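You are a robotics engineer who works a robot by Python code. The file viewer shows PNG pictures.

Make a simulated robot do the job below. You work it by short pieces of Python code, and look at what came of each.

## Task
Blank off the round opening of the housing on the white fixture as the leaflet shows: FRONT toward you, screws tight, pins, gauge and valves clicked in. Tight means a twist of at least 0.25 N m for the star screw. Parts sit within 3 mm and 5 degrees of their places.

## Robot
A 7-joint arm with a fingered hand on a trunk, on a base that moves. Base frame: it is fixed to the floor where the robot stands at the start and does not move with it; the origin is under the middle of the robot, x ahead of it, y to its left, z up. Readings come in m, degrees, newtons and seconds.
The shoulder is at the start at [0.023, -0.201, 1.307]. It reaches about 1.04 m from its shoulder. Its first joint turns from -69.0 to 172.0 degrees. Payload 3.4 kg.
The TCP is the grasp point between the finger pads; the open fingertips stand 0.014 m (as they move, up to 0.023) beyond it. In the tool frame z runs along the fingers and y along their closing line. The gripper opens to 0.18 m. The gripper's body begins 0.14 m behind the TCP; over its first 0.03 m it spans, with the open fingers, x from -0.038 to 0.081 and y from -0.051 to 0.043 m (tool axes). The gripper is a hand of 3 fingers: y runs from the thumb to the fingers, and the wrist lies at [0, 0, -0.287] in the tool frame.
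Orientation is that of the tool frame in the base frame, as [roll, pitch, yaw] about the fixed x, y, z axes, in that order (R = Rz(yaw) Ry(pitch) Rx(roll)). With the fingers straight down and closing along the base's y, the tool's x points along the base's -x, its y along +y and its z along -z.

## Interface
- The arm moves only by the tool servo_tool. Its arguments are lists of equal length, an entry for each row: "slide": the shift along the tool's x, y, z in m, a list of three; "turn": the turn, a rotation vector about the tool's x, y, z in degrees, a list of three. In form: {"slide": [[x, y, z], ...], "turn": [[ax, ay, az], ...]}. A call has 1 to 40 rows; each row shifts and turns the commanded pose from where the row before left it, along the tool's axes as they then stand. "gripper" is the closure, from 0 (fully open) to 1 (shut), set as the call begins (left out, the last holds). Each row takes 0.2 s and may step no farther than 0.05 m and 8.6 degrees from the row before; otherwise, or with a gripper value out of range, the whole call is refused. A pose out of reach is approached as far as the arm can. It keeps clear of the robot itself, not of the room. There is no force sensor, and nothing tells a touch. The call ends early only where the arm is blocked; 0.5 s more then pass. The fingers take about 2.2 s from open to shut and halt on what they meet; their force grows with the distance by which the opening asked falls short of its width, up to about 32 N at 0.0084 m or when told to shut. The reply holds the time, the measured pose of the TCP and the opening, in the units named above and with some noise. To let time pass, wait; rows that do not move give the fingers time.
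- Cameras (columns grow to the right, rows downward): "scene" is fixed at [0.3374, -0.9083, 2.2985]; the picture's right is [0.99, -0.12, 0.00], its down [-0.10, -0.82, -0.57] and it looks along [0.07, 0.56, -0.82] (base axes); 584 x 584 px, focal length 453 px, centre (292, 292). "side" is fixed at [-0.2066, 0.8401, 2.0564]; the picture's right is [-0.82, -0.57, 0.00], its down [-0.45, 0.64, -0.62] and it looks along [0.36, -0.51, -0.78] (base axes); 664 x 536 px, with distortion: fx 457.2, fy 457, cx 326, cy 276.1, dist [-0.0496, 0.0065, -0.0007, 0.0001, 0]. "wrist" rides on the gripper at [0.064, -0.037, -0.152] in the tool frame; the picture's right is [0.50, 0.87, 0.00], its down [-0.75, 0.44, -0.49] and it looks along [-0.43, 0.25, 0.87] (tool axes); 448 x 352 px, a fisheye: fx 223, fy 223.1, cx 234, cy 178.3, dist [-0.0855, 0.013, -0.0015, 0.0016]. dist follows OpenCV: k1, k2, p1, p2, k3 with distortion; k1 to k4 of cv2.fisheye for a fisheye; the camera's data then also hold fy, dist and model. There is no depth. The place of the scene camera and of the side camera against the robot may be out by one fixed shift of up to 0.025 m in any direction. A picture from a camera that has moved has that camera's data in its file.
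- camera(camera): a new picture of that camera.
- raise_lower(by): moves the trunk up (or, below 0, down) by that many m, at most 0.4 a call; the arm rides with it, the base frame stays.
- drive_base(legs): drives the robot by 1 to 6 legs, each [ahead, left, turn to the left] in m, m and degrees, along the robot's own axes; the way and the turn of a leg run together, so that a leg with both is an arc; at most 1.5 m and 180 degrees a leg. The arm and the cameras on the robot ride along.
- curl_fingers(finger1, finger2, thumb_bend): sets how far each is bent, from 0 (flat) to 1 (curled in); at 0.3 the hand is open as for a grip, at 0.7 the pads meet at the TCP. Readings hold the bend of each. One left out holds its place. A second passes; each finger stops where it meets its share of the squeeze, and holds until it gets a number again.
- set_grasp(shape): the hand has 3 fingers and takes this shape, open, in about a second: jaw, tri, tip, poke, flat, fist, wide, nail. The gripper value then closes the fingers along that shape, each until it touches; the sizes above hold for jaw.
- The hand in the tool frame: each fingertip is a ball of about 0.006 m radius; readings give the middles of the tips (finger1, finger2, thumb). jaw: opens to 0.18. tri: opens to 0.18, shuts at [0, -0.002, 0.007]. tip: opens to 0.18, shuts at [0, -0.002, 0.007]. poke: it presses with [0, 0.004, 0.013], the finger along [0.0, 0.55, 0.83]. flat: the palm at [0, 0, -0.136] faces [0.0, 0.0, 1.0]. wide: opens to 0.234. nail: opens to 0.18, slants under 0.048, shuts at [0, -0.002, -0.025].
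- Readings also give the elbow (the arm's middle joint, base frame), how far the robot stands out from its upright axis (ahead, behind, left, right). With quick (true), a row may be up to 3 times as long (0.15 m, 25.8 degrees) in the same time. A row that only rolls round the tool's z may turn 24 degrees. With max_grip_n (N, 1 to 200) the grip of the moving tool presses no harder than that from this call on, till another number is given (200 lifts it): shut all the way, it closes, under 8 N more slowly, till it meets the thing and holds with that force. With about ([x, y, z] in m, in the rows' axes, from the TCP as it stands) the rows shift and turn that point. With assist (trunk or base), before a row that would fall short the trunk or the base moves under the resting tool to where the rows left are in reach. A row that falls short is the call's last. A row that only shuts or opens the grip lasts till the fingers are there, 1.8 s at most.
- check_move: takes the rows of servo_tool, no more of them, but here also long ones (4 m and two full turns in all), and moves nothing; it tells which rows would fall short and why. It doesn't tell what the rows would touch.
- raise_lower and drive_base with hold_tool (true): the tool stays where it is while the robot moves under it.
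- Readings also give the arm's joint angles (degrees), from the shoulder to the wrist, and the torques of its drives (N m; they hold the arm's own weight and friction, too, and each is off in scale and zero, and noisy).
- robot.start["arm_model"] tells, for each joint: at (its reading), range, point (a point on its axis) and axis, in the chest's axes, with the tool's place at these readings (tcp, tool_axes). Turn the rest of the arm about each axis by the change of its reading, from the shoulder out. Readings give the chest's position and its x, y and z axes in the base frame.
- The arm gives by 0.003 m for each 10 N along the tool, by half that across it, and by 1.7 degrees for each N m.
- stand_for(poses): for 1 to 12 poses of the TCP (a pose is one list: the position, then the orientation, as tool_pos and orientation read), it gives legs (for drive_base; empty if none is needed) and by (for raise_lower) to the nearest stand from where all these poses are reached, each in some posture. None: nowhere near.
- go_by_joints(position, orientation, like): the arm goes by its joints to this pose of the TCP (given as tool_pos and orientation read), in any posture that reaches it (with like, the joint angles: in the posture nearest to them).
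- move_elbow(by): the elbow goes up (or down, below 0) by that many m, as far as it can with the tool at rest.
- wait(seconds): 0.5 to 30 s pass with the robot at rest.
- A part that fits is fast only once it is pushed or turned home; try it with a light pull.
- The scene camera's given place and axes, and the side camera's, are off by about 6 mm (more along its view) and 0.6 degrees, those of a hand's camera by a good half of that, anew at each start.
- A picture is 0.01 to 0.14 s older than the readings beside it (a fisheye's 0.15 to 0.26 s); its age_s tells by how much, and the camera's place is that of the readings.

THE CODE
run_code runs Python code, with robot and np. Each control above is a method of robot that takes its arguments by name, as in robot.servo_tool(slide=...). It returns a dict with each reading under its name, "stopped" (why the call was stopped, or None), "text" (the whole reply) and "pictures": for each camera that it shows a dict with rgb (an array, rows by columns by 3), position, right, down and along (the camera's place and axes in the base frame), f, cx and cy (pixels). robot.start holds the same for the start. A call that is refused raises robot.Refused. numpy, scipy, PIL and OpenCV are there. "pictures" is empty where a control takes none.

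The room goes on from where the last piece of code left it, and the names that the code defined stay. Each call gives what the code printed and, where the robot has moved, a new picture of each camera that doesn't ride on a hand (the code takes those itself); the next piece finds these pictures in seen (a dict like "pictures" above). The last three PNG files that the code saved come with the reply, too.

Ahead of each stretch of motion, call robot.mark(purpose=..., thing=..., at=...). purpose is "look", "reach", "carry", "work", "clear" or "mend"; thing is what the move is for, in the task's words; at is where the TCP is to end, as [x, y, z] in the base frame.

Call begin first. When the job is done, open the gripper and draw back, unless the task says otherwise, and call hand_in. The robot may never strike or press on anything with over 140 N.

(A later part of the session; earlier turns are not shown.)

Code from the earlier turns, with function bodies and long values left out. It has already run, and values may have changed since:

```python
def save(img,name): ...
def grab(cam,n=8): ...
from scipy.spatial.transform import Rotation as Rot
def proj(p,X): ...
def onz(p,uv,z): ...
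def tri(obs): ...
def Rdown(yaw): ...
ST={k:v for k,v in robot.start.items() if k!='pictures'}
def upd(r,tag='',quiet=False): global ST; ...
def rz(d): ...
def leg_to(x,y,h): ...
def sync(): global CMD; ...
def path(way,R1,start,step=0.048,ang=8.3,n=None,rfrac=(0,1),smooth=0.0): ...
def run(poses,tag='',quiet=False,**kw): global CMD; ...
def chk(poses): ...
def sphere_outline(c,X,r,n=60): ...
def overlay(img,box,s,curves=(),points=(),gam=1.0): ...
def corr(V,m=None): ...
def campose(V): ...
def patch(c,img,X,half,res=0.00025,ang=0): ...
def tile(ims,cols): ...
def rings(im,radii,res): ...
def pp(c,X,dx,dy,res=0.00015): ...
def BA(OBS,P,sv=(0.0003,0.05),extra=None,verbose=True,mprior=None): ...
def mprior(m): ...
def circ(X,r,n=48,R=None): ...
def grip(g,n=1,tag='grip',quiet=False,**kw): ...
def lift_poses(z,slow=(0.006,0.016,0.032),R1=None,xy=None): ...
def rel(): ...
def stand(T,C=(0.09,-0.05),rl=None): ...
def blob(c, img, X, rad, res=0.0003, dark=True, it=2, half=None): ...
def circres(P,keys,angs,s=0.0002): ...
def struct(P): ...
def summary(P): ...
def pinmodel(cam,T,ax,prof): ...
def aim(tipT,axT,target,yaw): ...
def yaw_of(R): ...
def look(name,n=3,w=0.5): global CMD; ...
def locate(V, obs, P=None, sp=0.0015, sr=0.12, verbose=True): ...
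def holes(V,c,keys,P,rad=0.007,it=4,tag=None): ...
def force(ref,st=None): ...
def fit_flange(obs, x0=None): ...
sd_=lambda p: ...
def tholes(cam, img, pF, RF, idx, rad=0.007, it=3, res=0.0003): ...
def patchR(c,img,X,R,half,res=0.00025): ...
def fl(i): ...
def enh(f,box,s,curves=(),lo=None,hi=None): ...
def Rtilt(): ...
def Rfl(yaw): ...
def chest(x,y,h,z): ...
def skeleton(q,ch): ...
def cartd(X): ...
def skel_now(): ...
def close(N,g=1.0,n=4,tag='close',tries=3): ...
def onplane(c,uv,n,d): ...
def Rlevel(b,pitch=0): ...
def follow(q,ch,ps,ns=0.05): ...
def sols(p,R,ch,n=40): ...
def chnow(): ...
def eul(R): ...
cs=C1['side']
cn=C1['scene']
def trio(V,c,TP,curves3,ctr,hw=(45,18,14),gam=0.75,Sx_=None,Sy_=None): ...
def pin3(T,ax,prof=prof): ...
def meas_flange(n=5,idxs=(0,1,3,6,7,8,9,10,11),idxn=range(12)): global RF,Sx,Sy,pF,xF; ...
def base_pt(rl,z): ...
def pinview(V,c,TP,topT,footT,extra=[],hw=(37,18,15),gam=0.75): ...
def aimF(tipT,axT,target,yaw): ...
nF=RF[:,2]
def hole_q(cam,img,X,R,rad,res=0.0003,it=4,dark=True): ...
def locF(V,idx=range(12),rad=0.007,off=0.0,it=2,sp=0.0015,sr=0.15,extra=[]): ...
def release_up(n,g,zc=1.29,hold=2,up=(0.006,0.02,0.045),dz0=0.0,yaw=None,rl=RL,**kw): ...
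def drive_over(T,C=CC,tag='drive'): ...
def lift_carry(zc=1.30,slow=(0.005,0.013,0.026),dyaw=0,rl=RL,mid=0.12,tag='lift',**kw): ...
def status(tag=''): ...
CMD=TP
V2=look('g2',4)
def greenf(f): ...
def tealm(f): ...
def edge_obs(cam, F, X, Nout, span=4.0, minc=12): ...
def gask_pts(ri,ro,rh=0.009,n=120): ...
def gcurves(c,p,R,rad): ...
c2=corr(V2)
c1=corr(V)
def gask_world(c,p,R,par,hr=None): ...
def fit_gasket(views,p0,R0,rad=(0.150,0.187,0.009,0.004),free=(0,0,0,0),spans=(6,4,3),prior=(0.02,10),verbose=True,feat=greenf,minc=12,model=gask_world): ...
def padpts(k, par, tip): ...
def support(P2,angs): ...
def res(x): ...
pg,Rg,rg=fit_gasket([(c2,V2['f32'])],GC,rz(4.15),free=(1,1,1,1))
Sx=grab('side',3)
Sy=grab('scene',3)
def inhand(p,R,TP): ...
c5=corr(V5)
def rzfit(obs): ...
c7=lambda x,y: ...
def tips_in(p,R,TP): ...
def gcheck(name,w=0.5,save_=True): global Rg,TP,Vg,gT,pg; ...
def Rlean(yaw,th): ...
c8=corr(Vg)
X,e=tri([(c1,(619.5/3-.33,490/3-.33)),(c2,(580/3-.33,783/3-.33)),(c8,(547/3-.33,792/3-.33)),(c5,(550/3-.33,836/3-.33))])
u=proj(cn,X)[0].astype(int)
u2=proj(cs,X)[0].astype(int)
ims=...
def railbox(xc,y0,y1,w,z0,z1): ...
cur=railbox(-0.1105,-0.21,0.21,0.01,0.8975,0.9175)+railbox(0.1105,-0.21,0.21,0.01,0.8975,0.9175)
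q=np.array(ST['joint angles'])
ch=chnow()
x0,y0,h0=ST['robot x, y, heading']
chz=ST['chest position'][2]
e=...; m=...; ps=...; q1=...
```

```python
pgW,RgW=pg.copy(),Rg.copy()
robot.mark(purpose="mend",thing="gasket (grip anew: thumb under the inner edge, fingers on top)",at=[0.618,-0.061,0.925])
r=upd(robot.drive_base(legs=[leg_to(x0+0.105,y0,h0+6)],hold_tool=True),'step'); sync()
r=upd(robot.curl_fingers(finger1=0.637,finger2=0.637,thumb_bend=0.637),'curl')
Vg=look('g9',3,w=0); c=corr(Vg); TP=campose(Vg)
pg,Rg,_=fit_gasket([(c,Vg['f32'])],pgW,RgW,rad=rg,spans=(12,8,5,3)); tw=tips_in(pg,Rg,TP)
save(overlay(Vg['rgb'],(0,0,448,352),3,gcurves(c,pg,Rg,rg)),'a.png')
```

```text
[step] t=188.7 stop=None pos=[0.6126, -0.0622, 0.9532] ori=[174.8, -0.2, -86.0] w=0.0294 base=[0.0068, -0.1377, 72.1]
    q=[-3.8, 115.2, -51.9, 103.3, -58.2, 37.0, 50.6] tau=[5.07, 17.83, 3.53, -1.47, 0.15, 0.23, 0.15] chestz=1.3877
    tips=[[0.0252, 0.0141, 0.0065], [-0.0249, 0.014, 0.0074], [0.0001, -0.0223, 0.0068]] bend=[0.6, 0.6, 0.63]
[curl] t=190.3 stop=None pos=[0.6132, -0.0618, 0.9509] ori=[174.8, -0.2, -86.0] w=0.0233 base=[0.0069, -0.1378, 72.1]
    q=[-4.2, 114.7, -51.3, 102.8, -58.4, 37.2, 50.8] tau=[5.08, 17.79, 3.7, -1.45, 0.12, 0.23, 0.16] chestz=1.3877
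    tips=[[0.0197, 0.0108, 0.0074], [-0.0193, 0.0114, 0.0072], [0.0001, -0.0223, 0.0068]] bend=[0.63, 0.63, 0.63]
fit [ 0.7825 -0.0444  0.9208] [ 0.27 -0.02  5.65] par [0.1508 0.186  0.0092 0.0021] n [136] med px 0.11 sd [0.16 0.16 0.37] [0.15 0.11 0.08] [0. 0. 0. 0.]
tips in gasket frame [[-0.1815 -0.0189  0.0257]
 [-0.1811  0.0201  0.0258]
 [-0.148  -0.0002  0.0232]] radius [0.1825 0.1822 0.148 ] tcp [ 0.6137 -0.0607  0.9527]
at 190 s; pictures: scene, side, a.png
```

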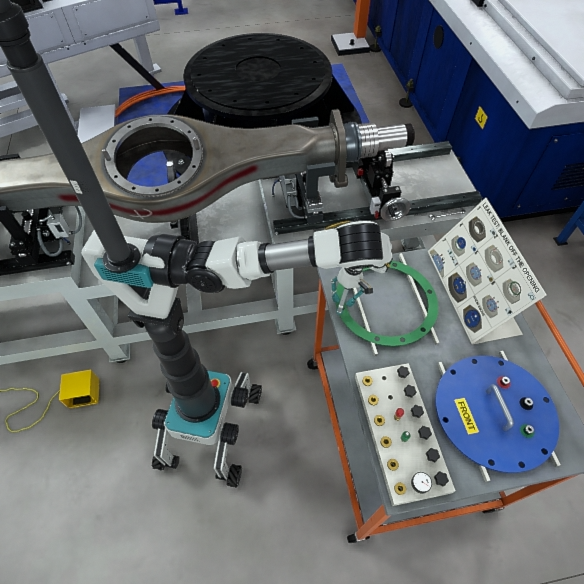

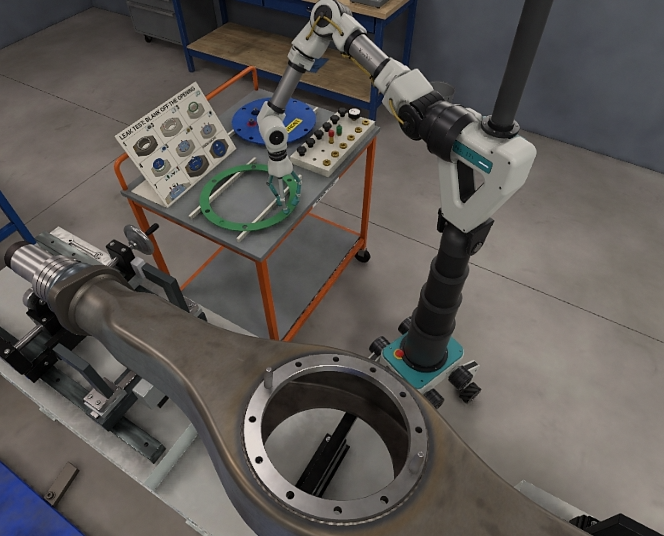

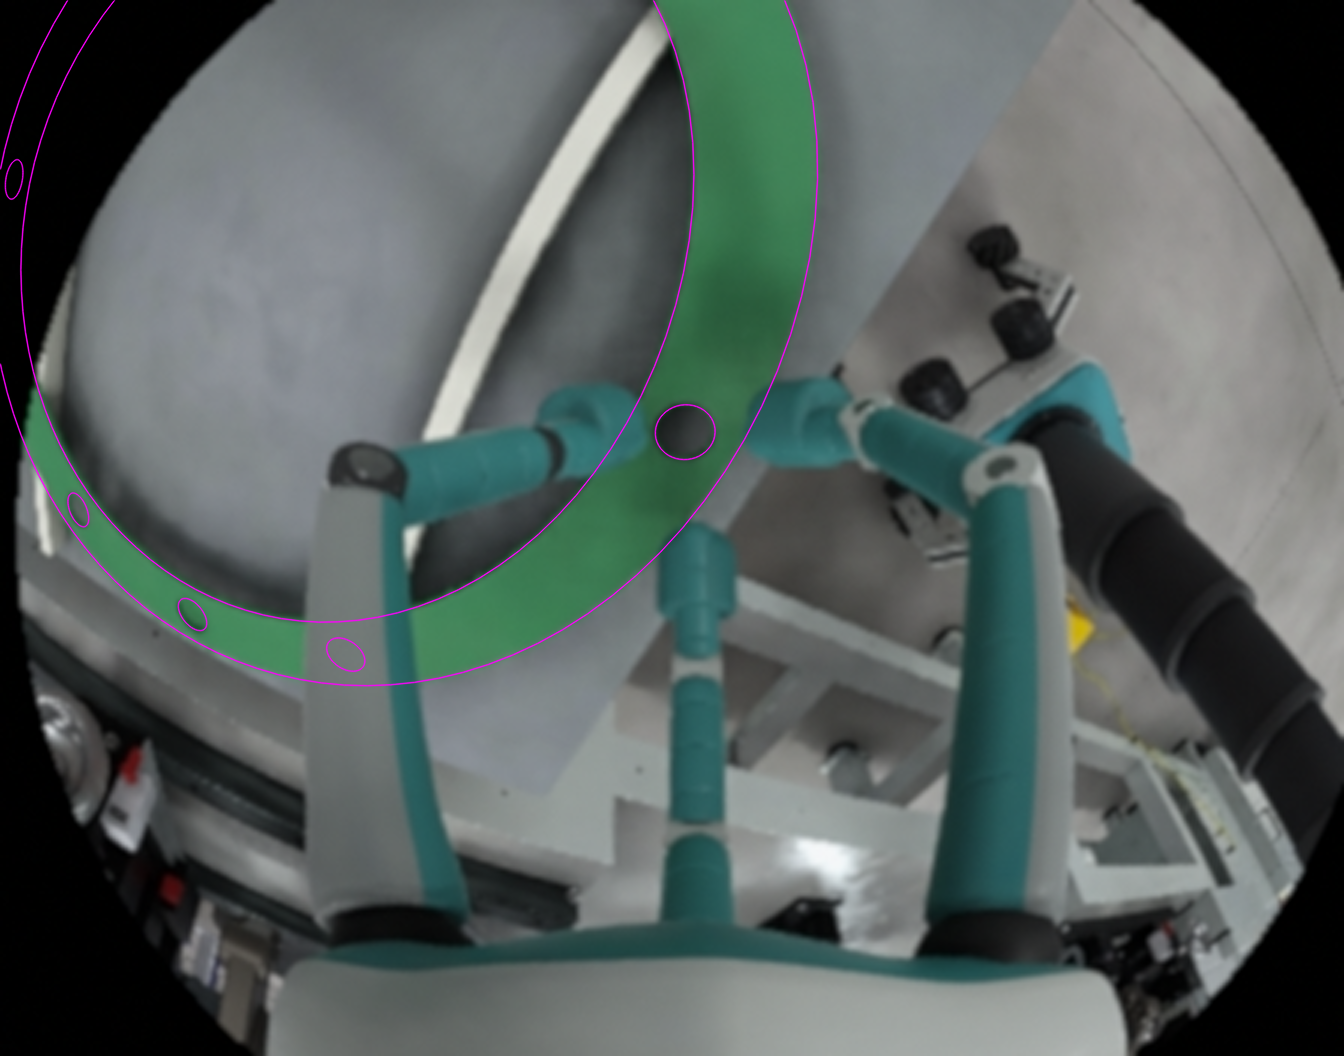

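```python
pgW,RgW=pg.copy(),rz(5.55)
pgW[2]=0.9203
ug=RgW@np.array([-1,0,0.])
TH=np.array([0,-0.0223,0.0069])
def by_thumb(rad,dz,th):
    R=Rlean(275.55,th); return pgW+ug*rad+[0,0,dz]-R@TH,R
pa,Ra=by_thumb(0.137,0.012,31); pb,Rb=by_thumb(0.139,-0.002,31)
ps=path([pa],Ra,CMD)+[((pa+pb)/2,Rb),(pb,Rb)]
print(chk(ps))
r=run(ps,'lean',max_grip_n=200)
Vg=look('g10',3); c=corr(Vg); TP=campose(Vg)
pg,Rg,_=fit_gasket([(c,Vg['f32'])],pgW,RgW,rad=rg,spans=(12,8,5,3),prior=(0.02,0.3)); tw=tips_in(pg,Rg,TP)
save(overlay(Vg['rgb'],(0,0,448,352),3,gcurves(c,pg,Rg,rg)),'a.png')
```

```text
every row is in reach
fingertips at the last pose, as now bent (base frame): [[0.618, -0.079, 0.935], [0.614, -0.041, 0.935], [0.644, -0.058, 0.918]]
[lean] t=192.3 stop=None pos=[0.6296, -0.0589, 0.9357] ori=[148.9, -0.3, -84.5] w=0.0232 base=[0.0068, -0.1377, 72.1]
    q=[-3.8, 91.7, -37.6, 69.6, -52.0, 78.1, 30.9] tau=[5.66, 21.15, 5.04, -1.2, 0.53, 0.34, 0.16] chestz=1.3874
    tips=[[0.0197, 0.0108, 0.0074], [-0.0193, 0.0114, 0.0072], [0.0001, -0.0223, 0.0068]] bend=[0.63, 0.63, 0.63]
fit [ 0.7824 -0.0455  0.92  ] [ 0.13 -0.45  5.32] par [0.1508 0.186  0.0092 0.0021] n [97] med px 0.12 sd [0.36 0.4  0.25] [0.13 0.12 0.16] [0. 0. 0. 0.]
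tips in gasket frame [[-0.1659 -0.0189  0.0152]
 [-0.1664  0.0201  0.0154]
 [-0.1374  0.0007 -0.0017]] radius [0.1669 0.1677 0.1374] tcp [ 0.63   -0.0588  0.9345]
at 193 s; pictures: scene, side, a.png
```

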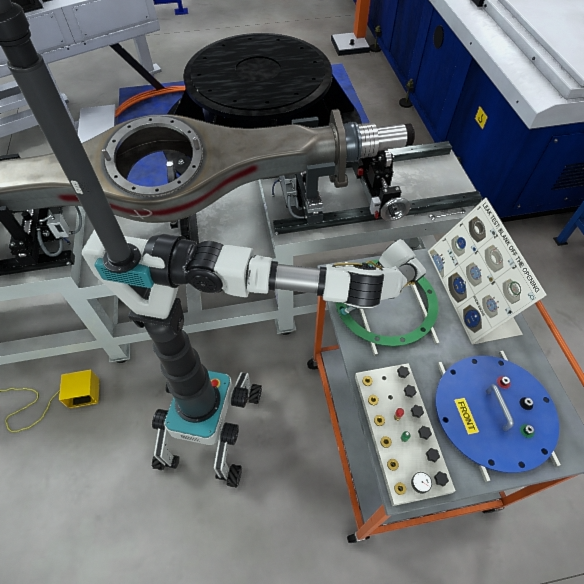

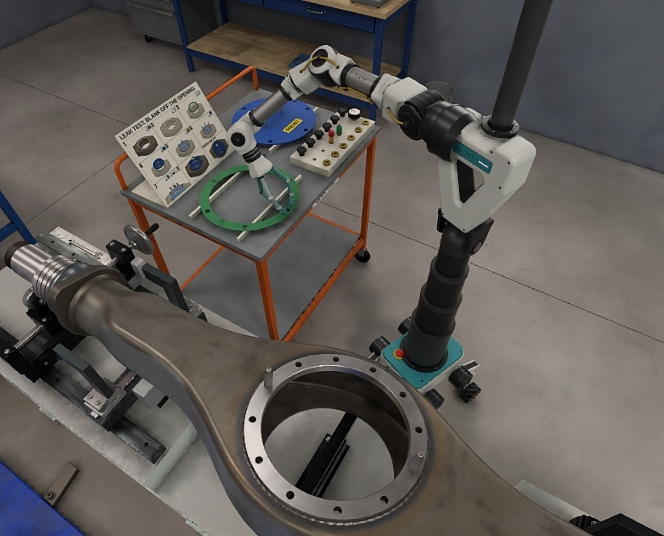

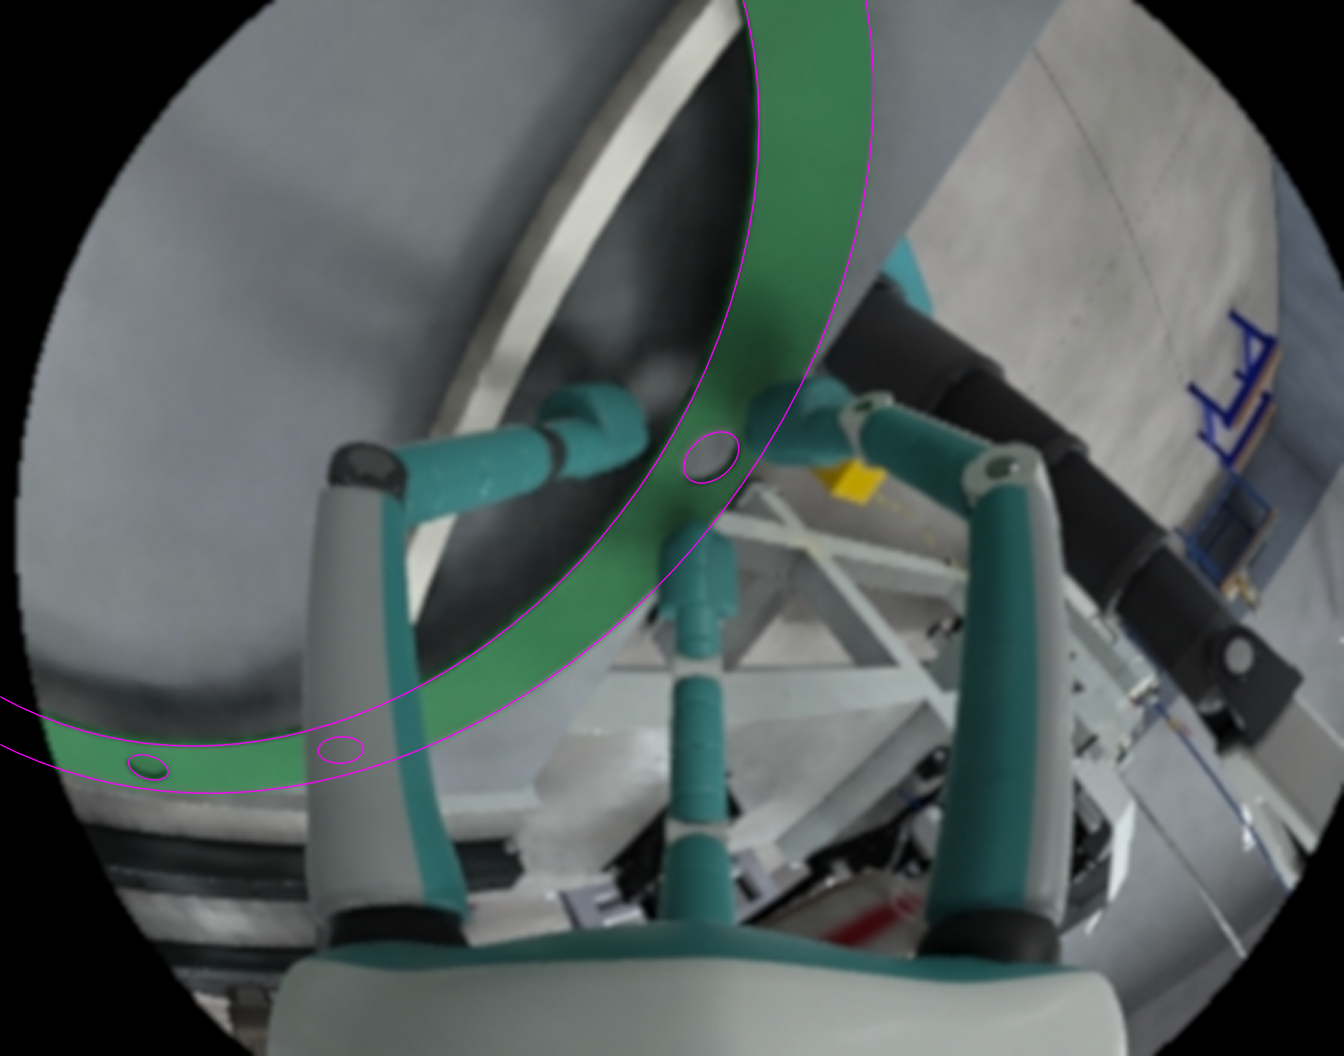

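```python
REFg=dict(ST)
p,R=CMD; t0=(tw[2]); cur_rad=np.hypot(t0[0],t0[1])
def sh(rad,dz): return (p+ug*(rad-cur_rad)+[0,0,dz-t0[2]],R)
r=run([sh(0.1415,-0.0065),sh(0.1475,-0.0096),sh(0.153,-0.0104)],'scoop')
Vg=look('g11',3); c=corr(Vg); TP=campose(Vg); print(force(REFg))
pg,Rg,_=fit_gasket([(c,Vg['f32'])],pgW,RgW,rad=rg,spans=(12,8,5,3),prior=(0.02,0.5)); tw=tips_in(pg,Rg,TP)
save(overlay(Vg['rgb'],(100,60,340,280),5,gcurves(c,pg,Rg,rg),gam=0.8),'a.png')
```

```text
[scoop] t=194.0 stop=None pos=[0.6138, -0.0597, 0.927] ori=[148.9, -0.3, -84.5] w=0.0242 base=[0.0069, -0.1377, 72.1]
    q=[-5.0, 92.9, -39.3, 72.8, -50.2, 74.6, 31.2] tau=[4.95, 20.4, 4.34, -0.94, 0.32, 0.26, 0.19] chestz=1.3874
    tips=[[0.0204, 0.0104, 0.0076], [-0.0193, 0.0114, 0.0072], [-0.0008, -0.0229, 0.0073]] bend=[0.63, 0.63, 0.63]
[ 1.28  0.35  2.81 -0.   -0.02  0.11]
fit [ 0.7804 -0.0447  0.9221] [ 0.25 -1.41  5.19] par [0.1508 0.186  0.0092 0.0021] n [102] med px 0.16 sd [0.29 0.31 0.3 ] [0.12 0.11 0.12] [0. 0. 0. 0.]
tips in gasket frame [[-0.1805 -0.019   0.0091]
 [-0.1805  0.02    0.0088]
 [-0.154   0.0006 -0.0095]] radius [0.1815 0.1816 0.154 ] tcp [ 0.6139 -0.0591  0.9268]
at 195 s; pictures: scene, side, a.png
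```

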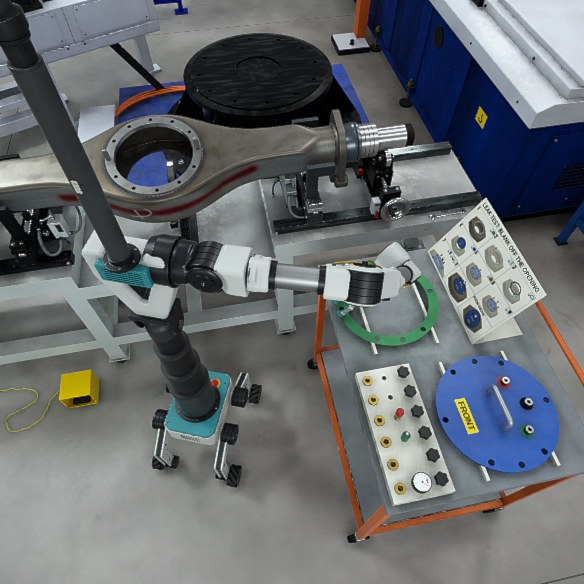

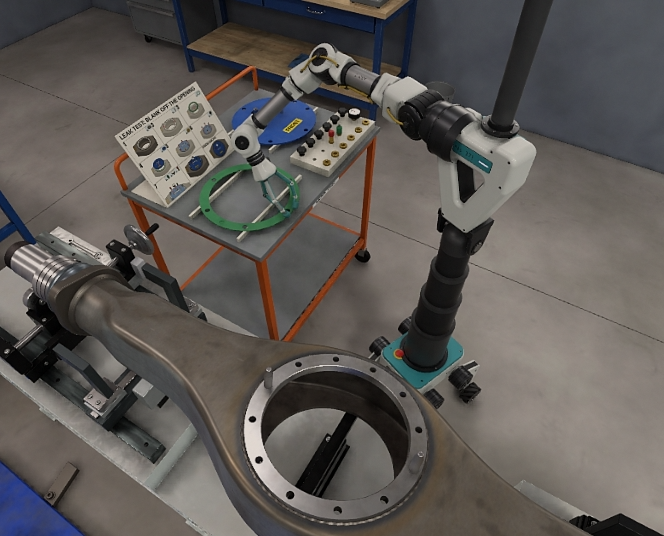

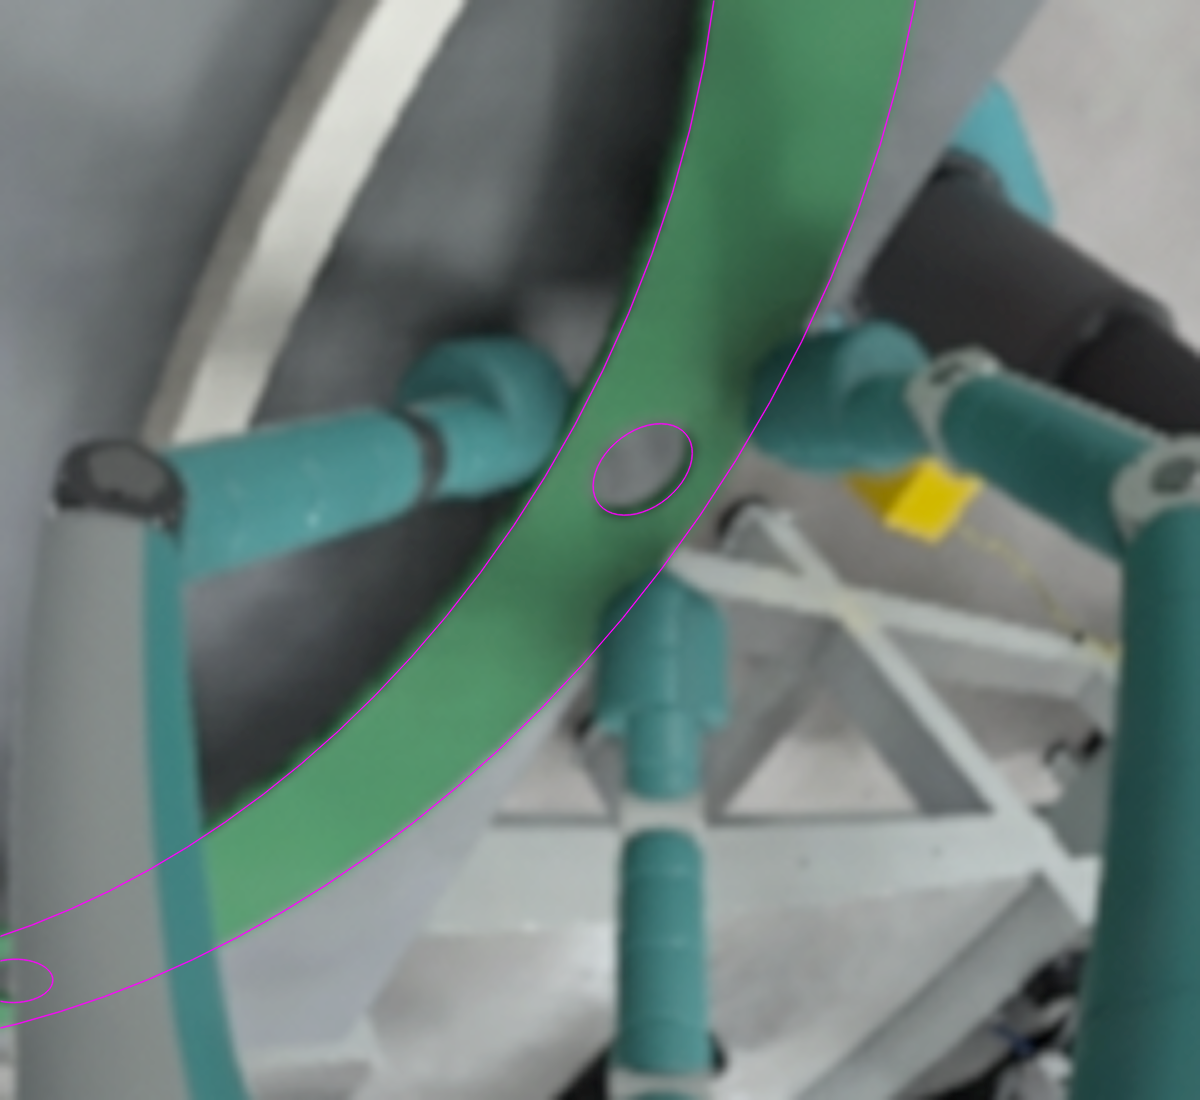

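```python
gT=inhand(pg,Rg,TP); print(gT[0],Rot.from_matrix(gT[1]).as_euler('xyz',degrees=True))
robot.mark(purpose="carry",thing="gasket",at=[float(v) for v in fl(9)+nF*0.02])
p,R=CMD
ps=[(p+[0,0,d],R@Rot.from_euler('x',a,degrees=True).as_matrix()) for d,a in ((0.003,0.5),(0.008,1.5),(0.015,3),(0.023,4.5),(0.03,5))]
r=run(ps,'lift')
def gcheck2(name,w=0.5):
    global gT,Vg,TP,pg,Rg,Sx,Sy
    Vg=look(name,3,w=w); c=corr(Vg); TP=campose(Vg); Sx=grab('side',2); Sy=grab('scene',2)
    best=None
    pg,Rg,_=fit_gasket([(c,Vg['f32'])],TP[0]+TP[1]@gT[0],TP[1]@gT[1],rad=rg,spans=(12,8,5,3))
    gT=inhand(pg,Rg,TP); print('in hand',gT[0],Rot.from_matrix(gT[1]).as_euler('xyz',degrees=True)); tips_in(pg,Rg,TP)
    out=fit_gasket([(cs,Sx['f32']),(cn,Sy['f32'])],pg,Rg,rad=rg,minc=8,spans=(3,3,3,3,3))
    save(overlay(Vg['rgb'],(0,0,448,352),3,gcurves(c,pg,Rg,rg)),'a.png'); return out
o=gcheck2('g12'); print(force(REFg))
```

```text
[ 0.0018 -0.1452 -0.0828] [-179.3709   32.7109  -89.5531]
[lift] t=196.0 stop=None pos=[0.6131, -0.0612, 0.9557] ori=[153.9, -0.3, -84.5] w=0.023 base=[0.0068, -0.1377, 72.1]
    q=[-4.4, 102.8, -45.7, 82.6, -44.7, 65.3, 31.7] tau=[6.51, 20.65, 4.49, -1.78, 0.3, 0.41, 0.26] chestz=1.3874
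    tips=[[0.0206, 0.0112, 0.0069], [-0.0193, 0.0114, 0.0072], [0.0007, -0.0208, 0.0067]] bend=[0.63, 0.63, 0.63]
fit [ 0.7743 -0.0446  0.9207] [-0.26 -0.46  9.68] par [0.1508 0.186  0.0092 0.0021] n [96] med px 0.12 sd [0.36 0.39 0.34] [0.18 0.14 0.45] [0. 0. 0. 0.]
in hand [-0.     -0.1602 -0.039 ] [178.0743  26.4999 -94.4931]
tips in gasket frame [[-0.1748 -0.0083  0.0356]
 [-0.1723  0.0315  0.0354]
 [-0.1439  0.0097  0.0208]] radius [0.175  0.1752 0.1443] tcp [ 0.6141 -0.0603  0.9561]
fit [ 0.775  -0.0465  0.9198] [ 0.19 -0.    5.73] par [0.1508 0.186  0.0092 0.0021] n [284, 218] med px 0.14 sd [0.16 0.15 0.2 ] [0.09 0.07 0.1 ] [0. 0. 0. 0.]
[ 0.27  0.4   1.96 -0.05 -0.1   0.08]
at 197 s; pictures: scene, side, a.png
```

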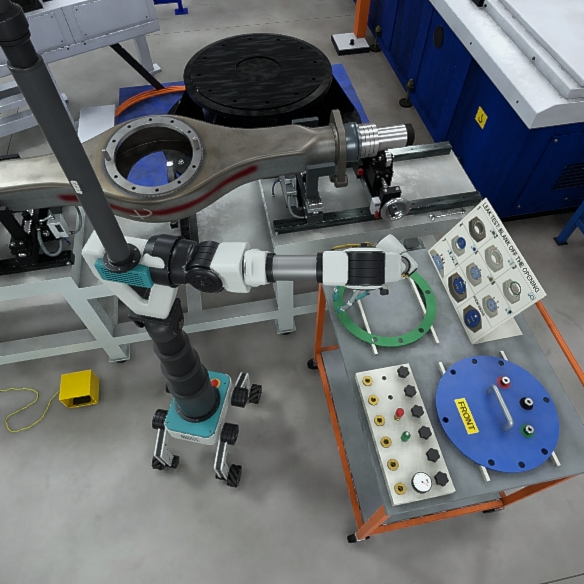

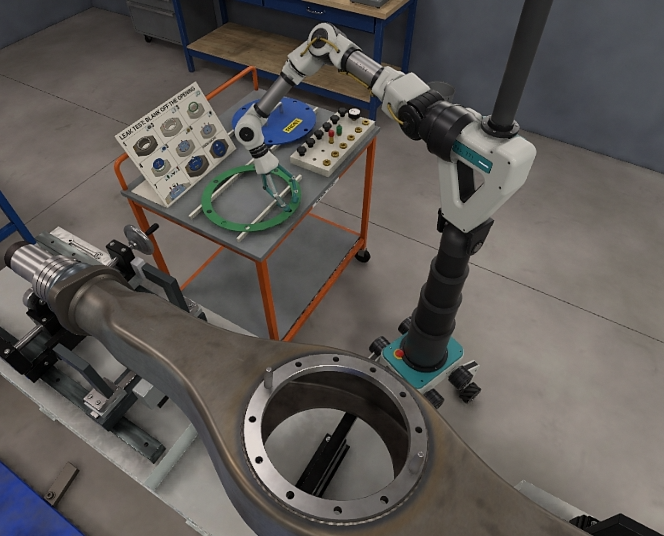

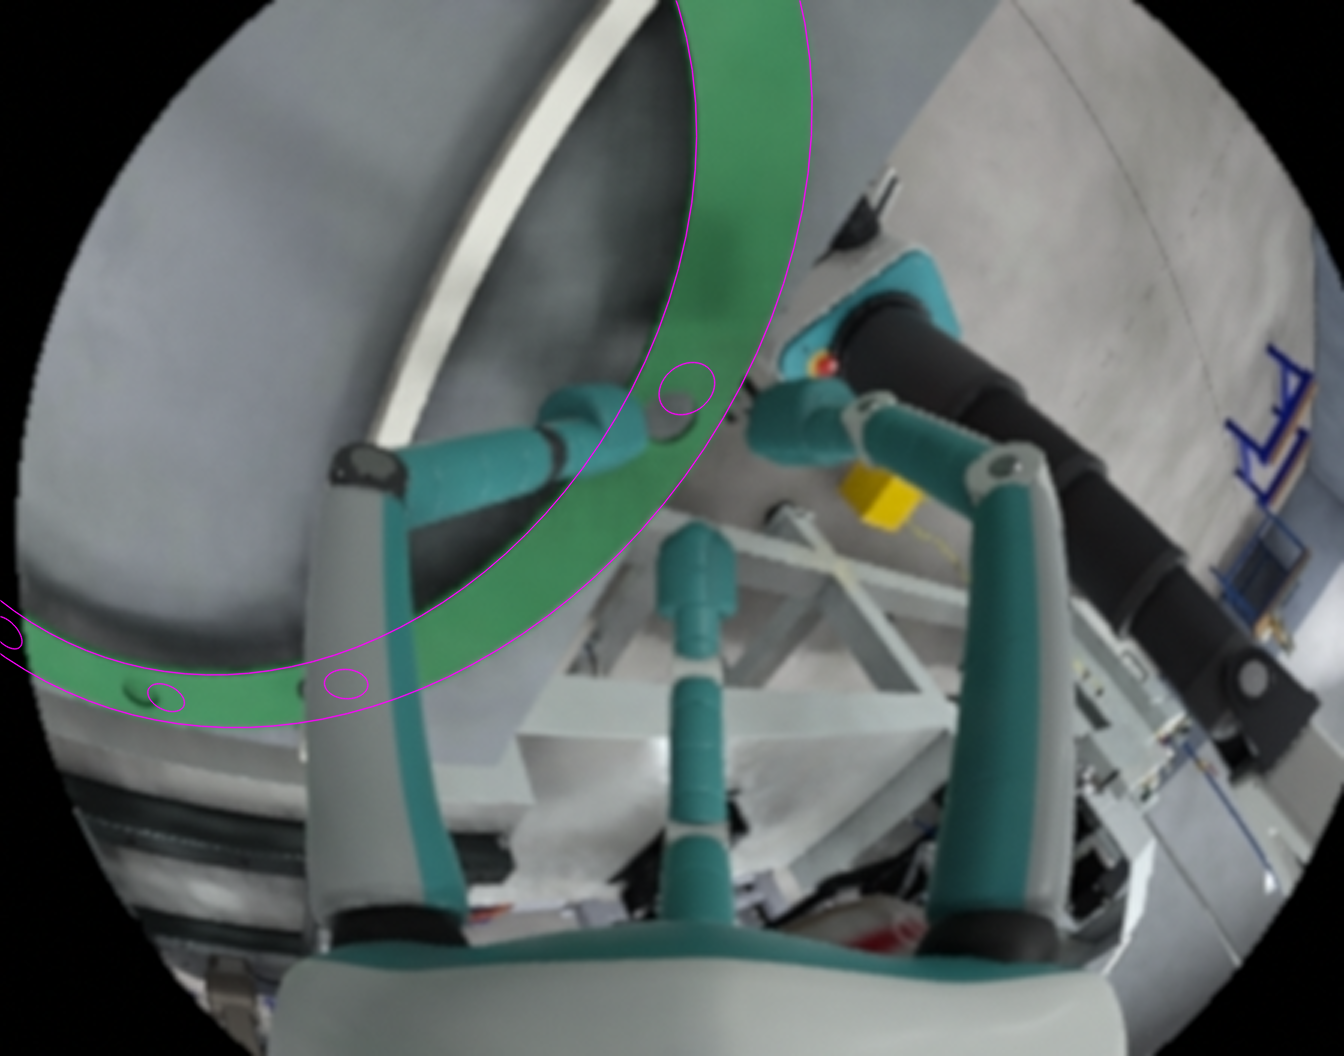

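```python
pgW,RgW,_=o; pgW=pgW.copy(); pgW[2]=0.920; RgW=rz(5.7)
robot.mark(purpose="mend",thing="gasket (grip anew from inside with spread fingers)",at=[float(pgW[0]),float(pgW[1]),0.96])
p,R=CMD
ps=path([p+[0.05,0.005,0.02],[pgW[0],pgW[1],0.965]],Rdown(335.7),CMD,smooth=0.05)
print(chk(ps))
r=run(ps,'centre',gripper=0.0)
r=upd(robot.curl_fingers(finger1=0.12,finger2=0.12,thumb_bend=0.12),'curl')
print(np.hypot(*np.array(ST['fingertips'])[:,:2].T))
Vg=look('g13',3,w=0); c=corr(Vg); TP=campose(Vg)
pg,Rg,_=fit_gasket([(c,Vg['f32'])],pgW,RgW,rad=rg,spans=(12,8,5,3),prior=(0.02,0.5)); tw=tips_in(pg,Rg,TP)
save(overlay(Vg['rgb'],(0,0,448,352),3,gcurves(c,pg,Rg,rg)),'a.png')
```

```text
every row is in reach
fingertips at the last pose, as now bent (base frame): [[0.788, -0.065, 0.959], [0.752, -0.049, 0.959], [0.783, -0.027, 0.959]]
[centre] t=198.9 stop=None pos=[0.7741, -0.0477, 0.9648] ori=[-179.8, 0.0, -24.4] w=0.1798 base=[0.0068, -0.1378, 72.1]
    q=[2.0, 102.5, -44.0, 74.9, -62.8, 54.5, -22.6] tau=[6.7, 21.64, 5.4, -2.3, 0.34, 0.13, 0.19] chestz=1.3874
    tips=[[0.0824, 0.0475, 0.0081], [-0.0841, 0.0487, 0.0066], [-0.0003, -0.0968, 0.0079]] bend=[0.3, 0.3, 0.27]
[curl] t=199.9 stop=None pos=[0.7739, -0.0472, 0.965] ori=[-179.7, 0.0, -24.4] w=0.1967 base=[0.0068, -0.1377, 72.1]
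    q=[2.0, 102.5, -44.0, 75.1, -62.8, 54.3, -22.5] tau=[6.06, 21.35, 5.39, -2.52, 0.32, 0.07, 0.22] chestz=1.3874
    tips=[[0.1057, 0.0608, -0.0057], [-0.105, 0.0611, -0.0038], [0.0001, -0.1221, -0.0051]] bend=[0.12, 0.12, 0.13]
[0.1219 0.1215 0.1221]
fit [ 0.7753 -0.047   0.9205] [-0.08  0.08  5.69] par [0.1508 0.186  0.0092 0.0021] n [241] med px 0.14 sd [0.12 0.17 0.08] [0.08 0.06 0.05] [0. 0. 0. 0.]
tips in gasket frame [[ 0.0605 -0.1059  0.0489]
 [-0.1218 -0.0002  0.047 ]
 [ 0.0612  0.1053  0.0496]] radius [0.1219 0.1218 0.1218] tcp [ 0.7751 -0.0471  0.9641]
at 200 s; pictures: scene, side, a.png
```

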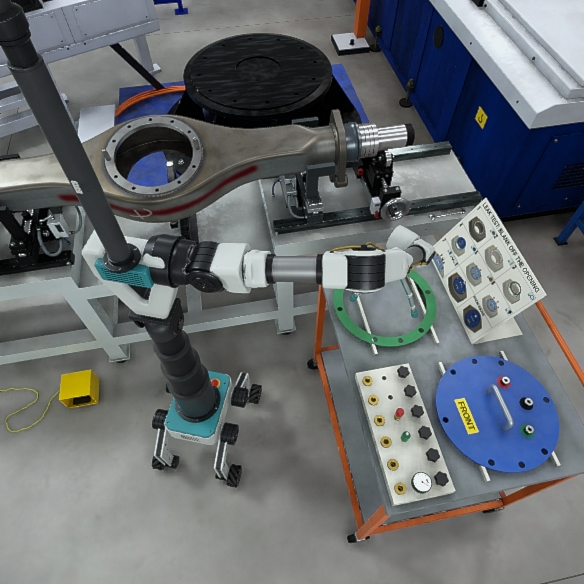

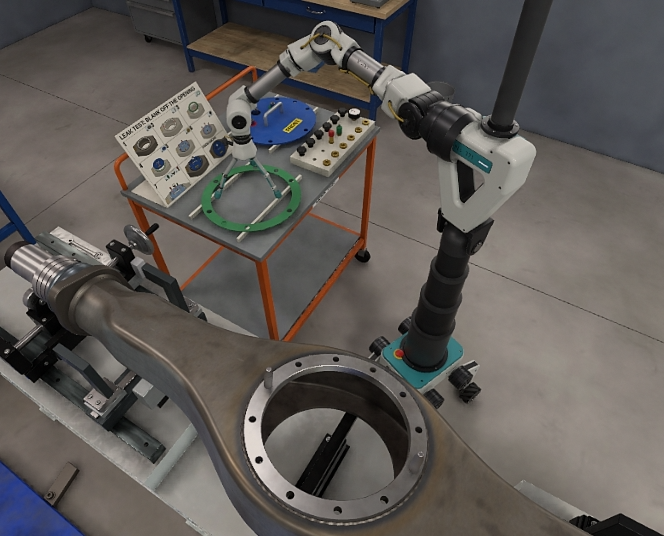

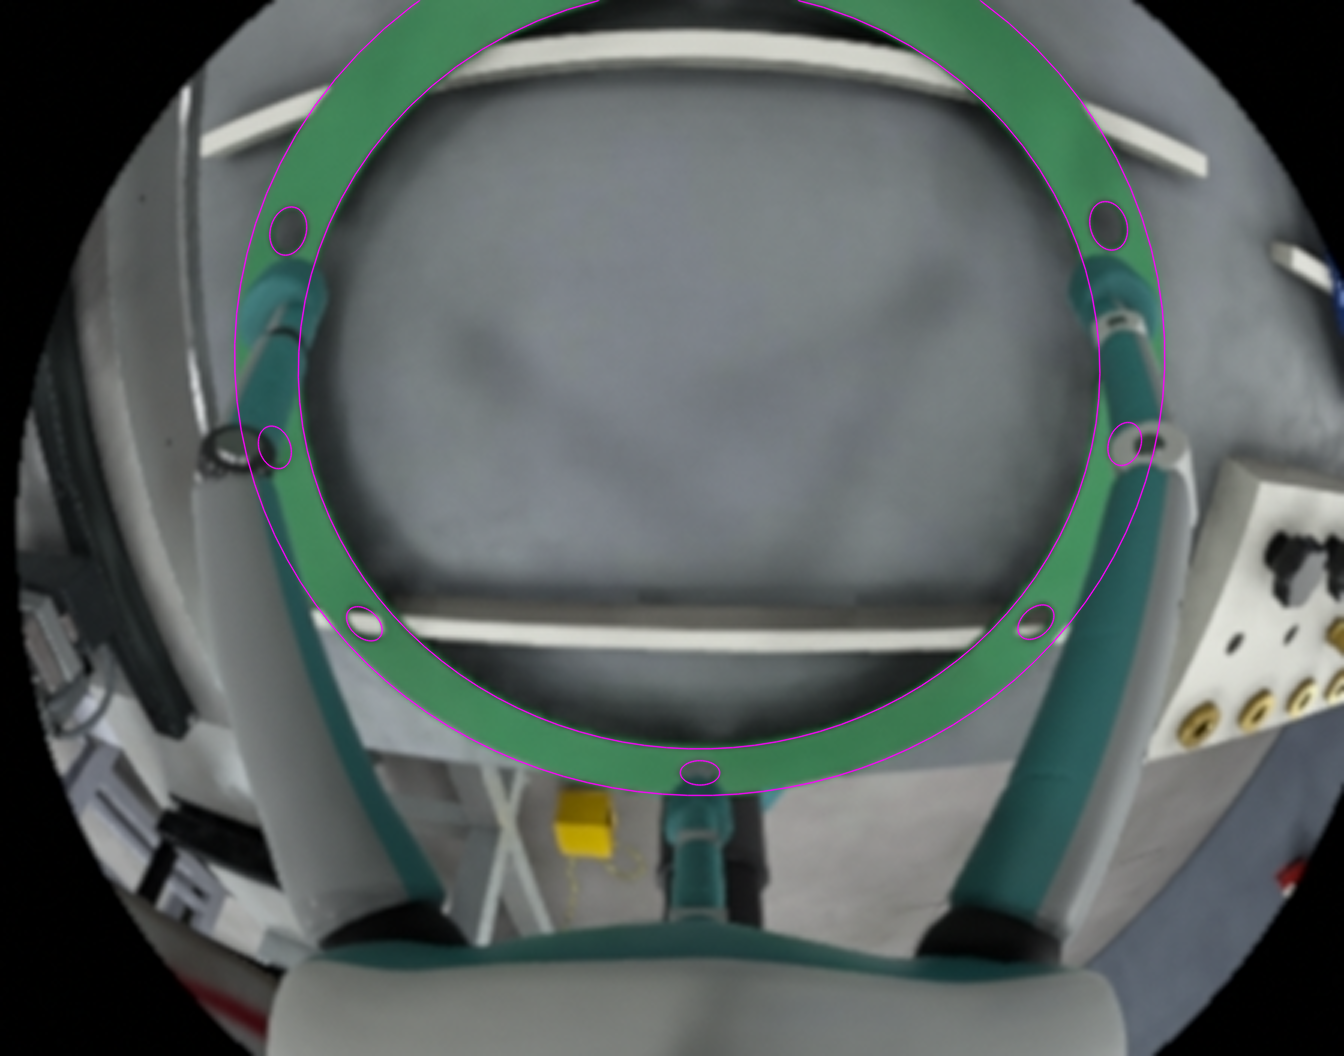

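```python
r=upd(robot.curl_fingers(finger1=0.0,finger2=0.0,thumb_bend=0.0),'curl')
print(np.hypot(*np.array(ST['fingertips'])[:,:2].T))
Vg=look('g14',3,w=0); c=corr(Vg); TP=campose(Vg)
Sx=grab('side',4); Sy=grab('scene',4)
tips=np.array(ST['fingertips']); TW=tips@TP[1].T+TP[0]
save(overlay(Vg['rgb'],(0,0,448,352),3,points=proj(c,TW)),'a.png')
u=proj(cs,TP[0])[0].astype(int); u2=proj(cn,TP[0])[0].astype(int)
save(tile([overlay(Sx['rgb'],(u[0]-55,u[1]-55,u[0]+55,u[1]+35),7,points=proj(cs,TW),gam=0.8),overlay(Sy['rgb'],(u2[0]-55,u2[1]-45,u2[0]+55,u2[1]+45),7,points=proj(cn,TW),gam=0.8)],2),'b.png')
```

```text
[curl] t=200.8 stop=None pos=[0.774, -0.0473, 0.9651] ori=[-179.7, 0.0, -24.4] w=0.2242 base=[0.0068, -0.1377, 72.1]
    q=[2.0, 102.5, -44.0, 75.1, -62.8, 54.3, -22.4] tau=[6.27, 21.63, 5.4, -2.35, 0.29, 0.1, 0.17] chestz=1.3874
    tips=[[0.119, 0.0679, -0.0144], [-0.1188, 0.0689, -0.0145], [-0.0001, -0.1384, -0.0154]] bend=[0.0, 0.01, 0.0]
[0.137  0.1373 0.1384]
at 201 s; pictures: scene, side, a.png, b.png
```

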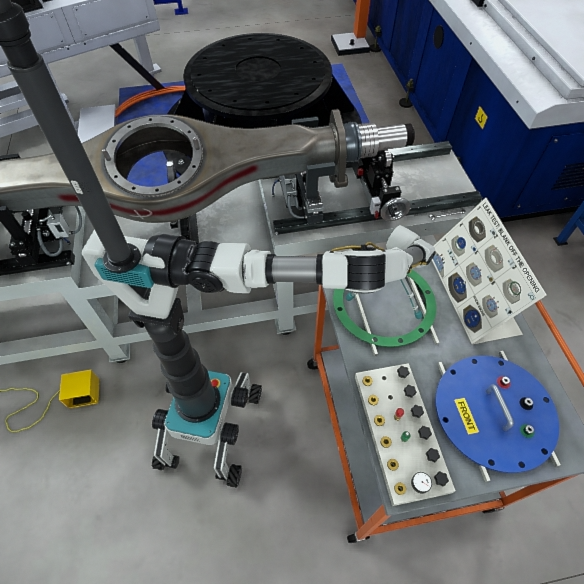

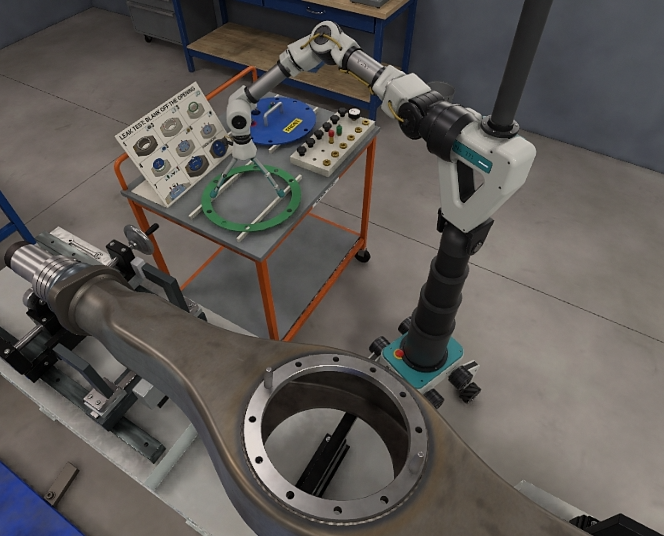

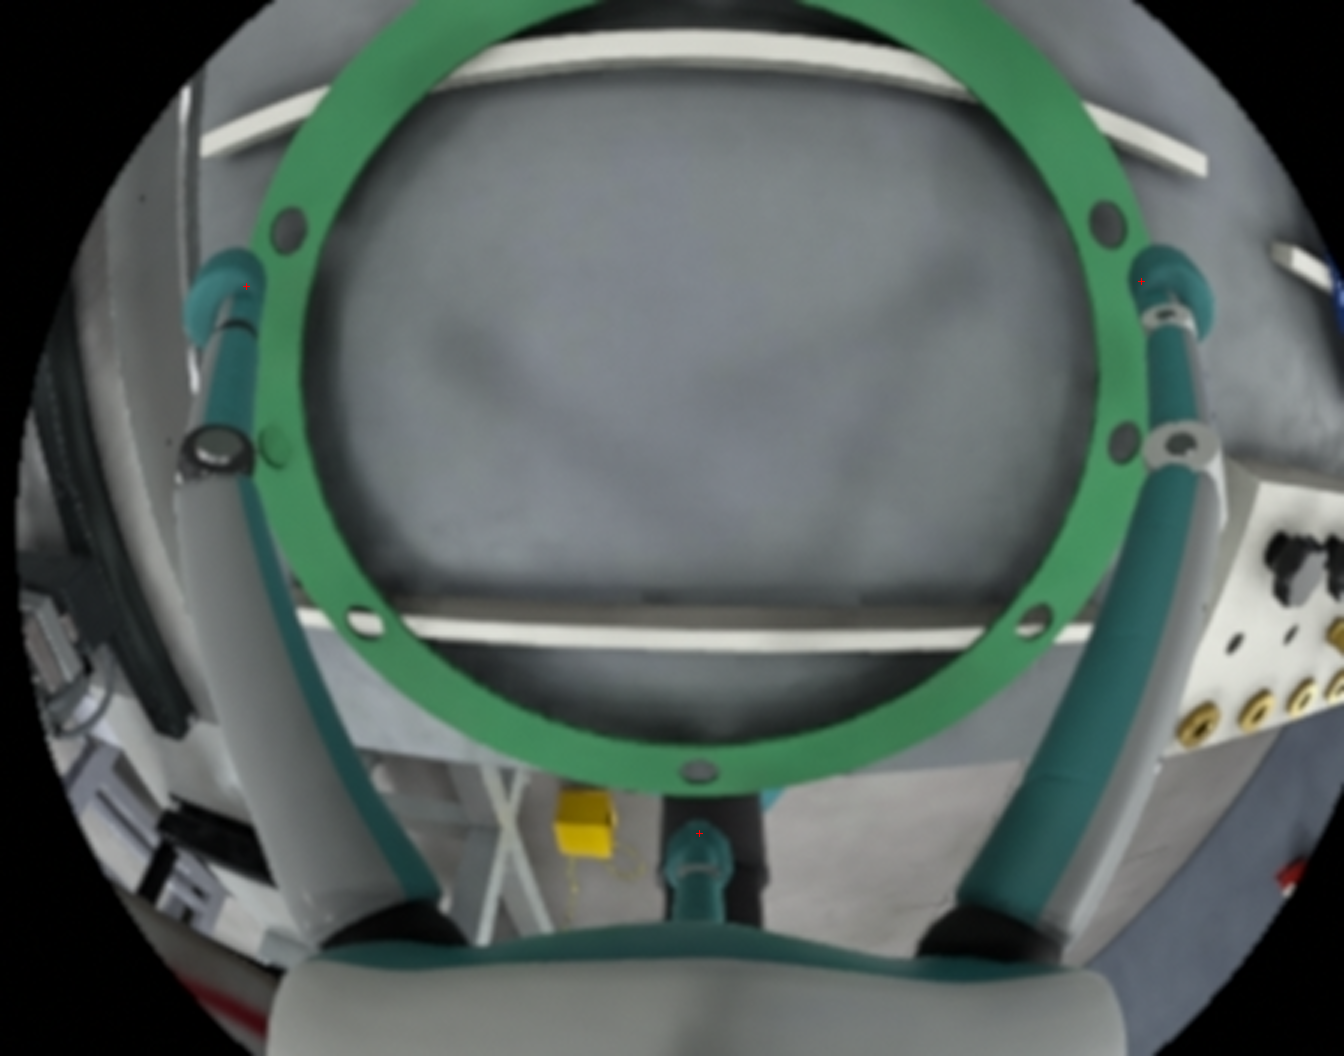

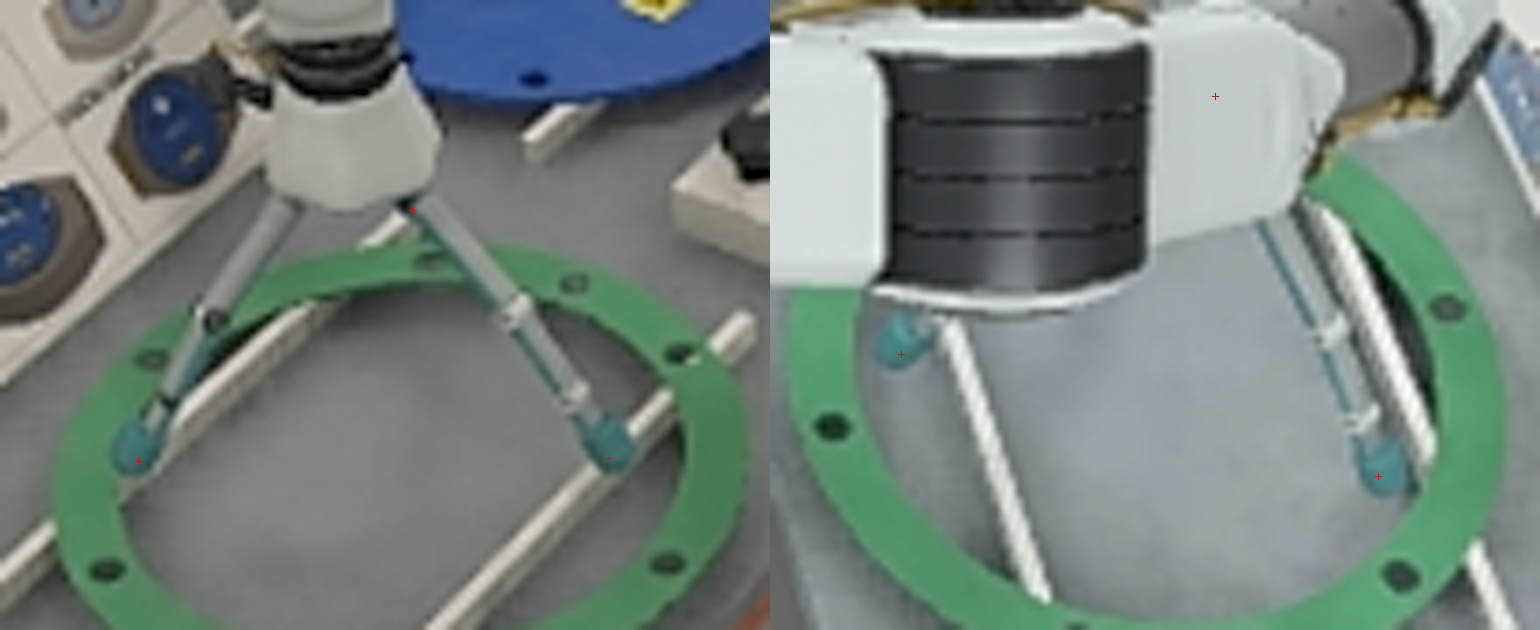

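```python
pg,Rg,_=fit_gasket([(c,Vg['f32'])],pgW,RgW,rad=rg,spans=(12,8,5,3),prior=(0.02,0.5))
pgW=pg.copy(); RgW=rz(5.7); ug=RgW@np.array([-1,0,0.])
for uv in [(500,628),(500,648),(900,630),(900,652)]:
    X=np.array(onz(c,np.array(uv)/3-0.33,0.918)).reshape(-1)[:3]; print('rail',((X-pg)@RgW).round(4))
def Rup(yaw,th): return Rdown(yaw)@Rot.from_euler('x',th,degrees=True).as_matrix()
Rp=Rup(95.7,6.4); print('thumb',Rp@np.array([0,-0.0355,0.0068]),'fingers',Rp@np.array([0.068,0.039,0.0068]))
zmid=pgW[2]-0.0012
Tp=pgW+ug*(0.157+0.0355); Tp[2]=zmid+0.0007; Tp=Tp-Rp@np.array([0,-0.0355,0.0068]); print(Tp)
robot.mark(purpose="mend",thing="gasket (grip anew: two fingers inside, thumb outside)",at=[float(v) for v in Tp])
ps=path([Tp+[0,0,0.035]],Rp,CMD); print(len(ps),chk(ps))
r=run(ps,'over',gripper=0.195)
```

```text
fit [ 0.7754 -0.047   0.9204] [-0.09  0.12  5.7 ] par [0.1508 0.186  0.0092 0.0021] n [263] med px 0.12 sd [0.1  0.15 0.07] [0.07 0.05 0.04] [0. 0. 0. 0.]
rail [-0.085   0.0806 -0.0024]
rail [-0.0956  0.0826 -0.0024]
rail [-0.0868 -0.082  -0.0024]
rail [-0.0985 -0.0841 -0.0024]
thumb [-0.0359 -0.0036 -0.0028] fingers [ 0.0311  0.0714 -0.0111]
[ 0.6197 -0.0626  0.9227]
16 every row is in reach
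fingertips at the last pose, as now bent (base frame): [[0.677, 0.063, 0.967], [0.7, -0.174, 0.967], [0.484, -0.076, 0.99]]
[over] t=204.6 stop=None pos=[0.6184, -0.0638, 0.9598] ori=[-173.6, 0.0, 95.7] w=0.1455 base=[0.0068, -0.1378, 72.1]
    q=[17.9, 108.9, -62.1, 100.4, -68.4, 49.4, -127.2] tau=[4.47, 18.41, 4.88, -1.03, 0.39, 0.04, 0.14] chestz=1.3873
    tips=[[0.0686, 0.0398, 0.008], [-0.068, 0.0387, 0.0073], [0.0007, -0.0789, 0.0074]] bend=[0.38, 0.38, 0.38]
at 205 s; pictures: scene, side
```

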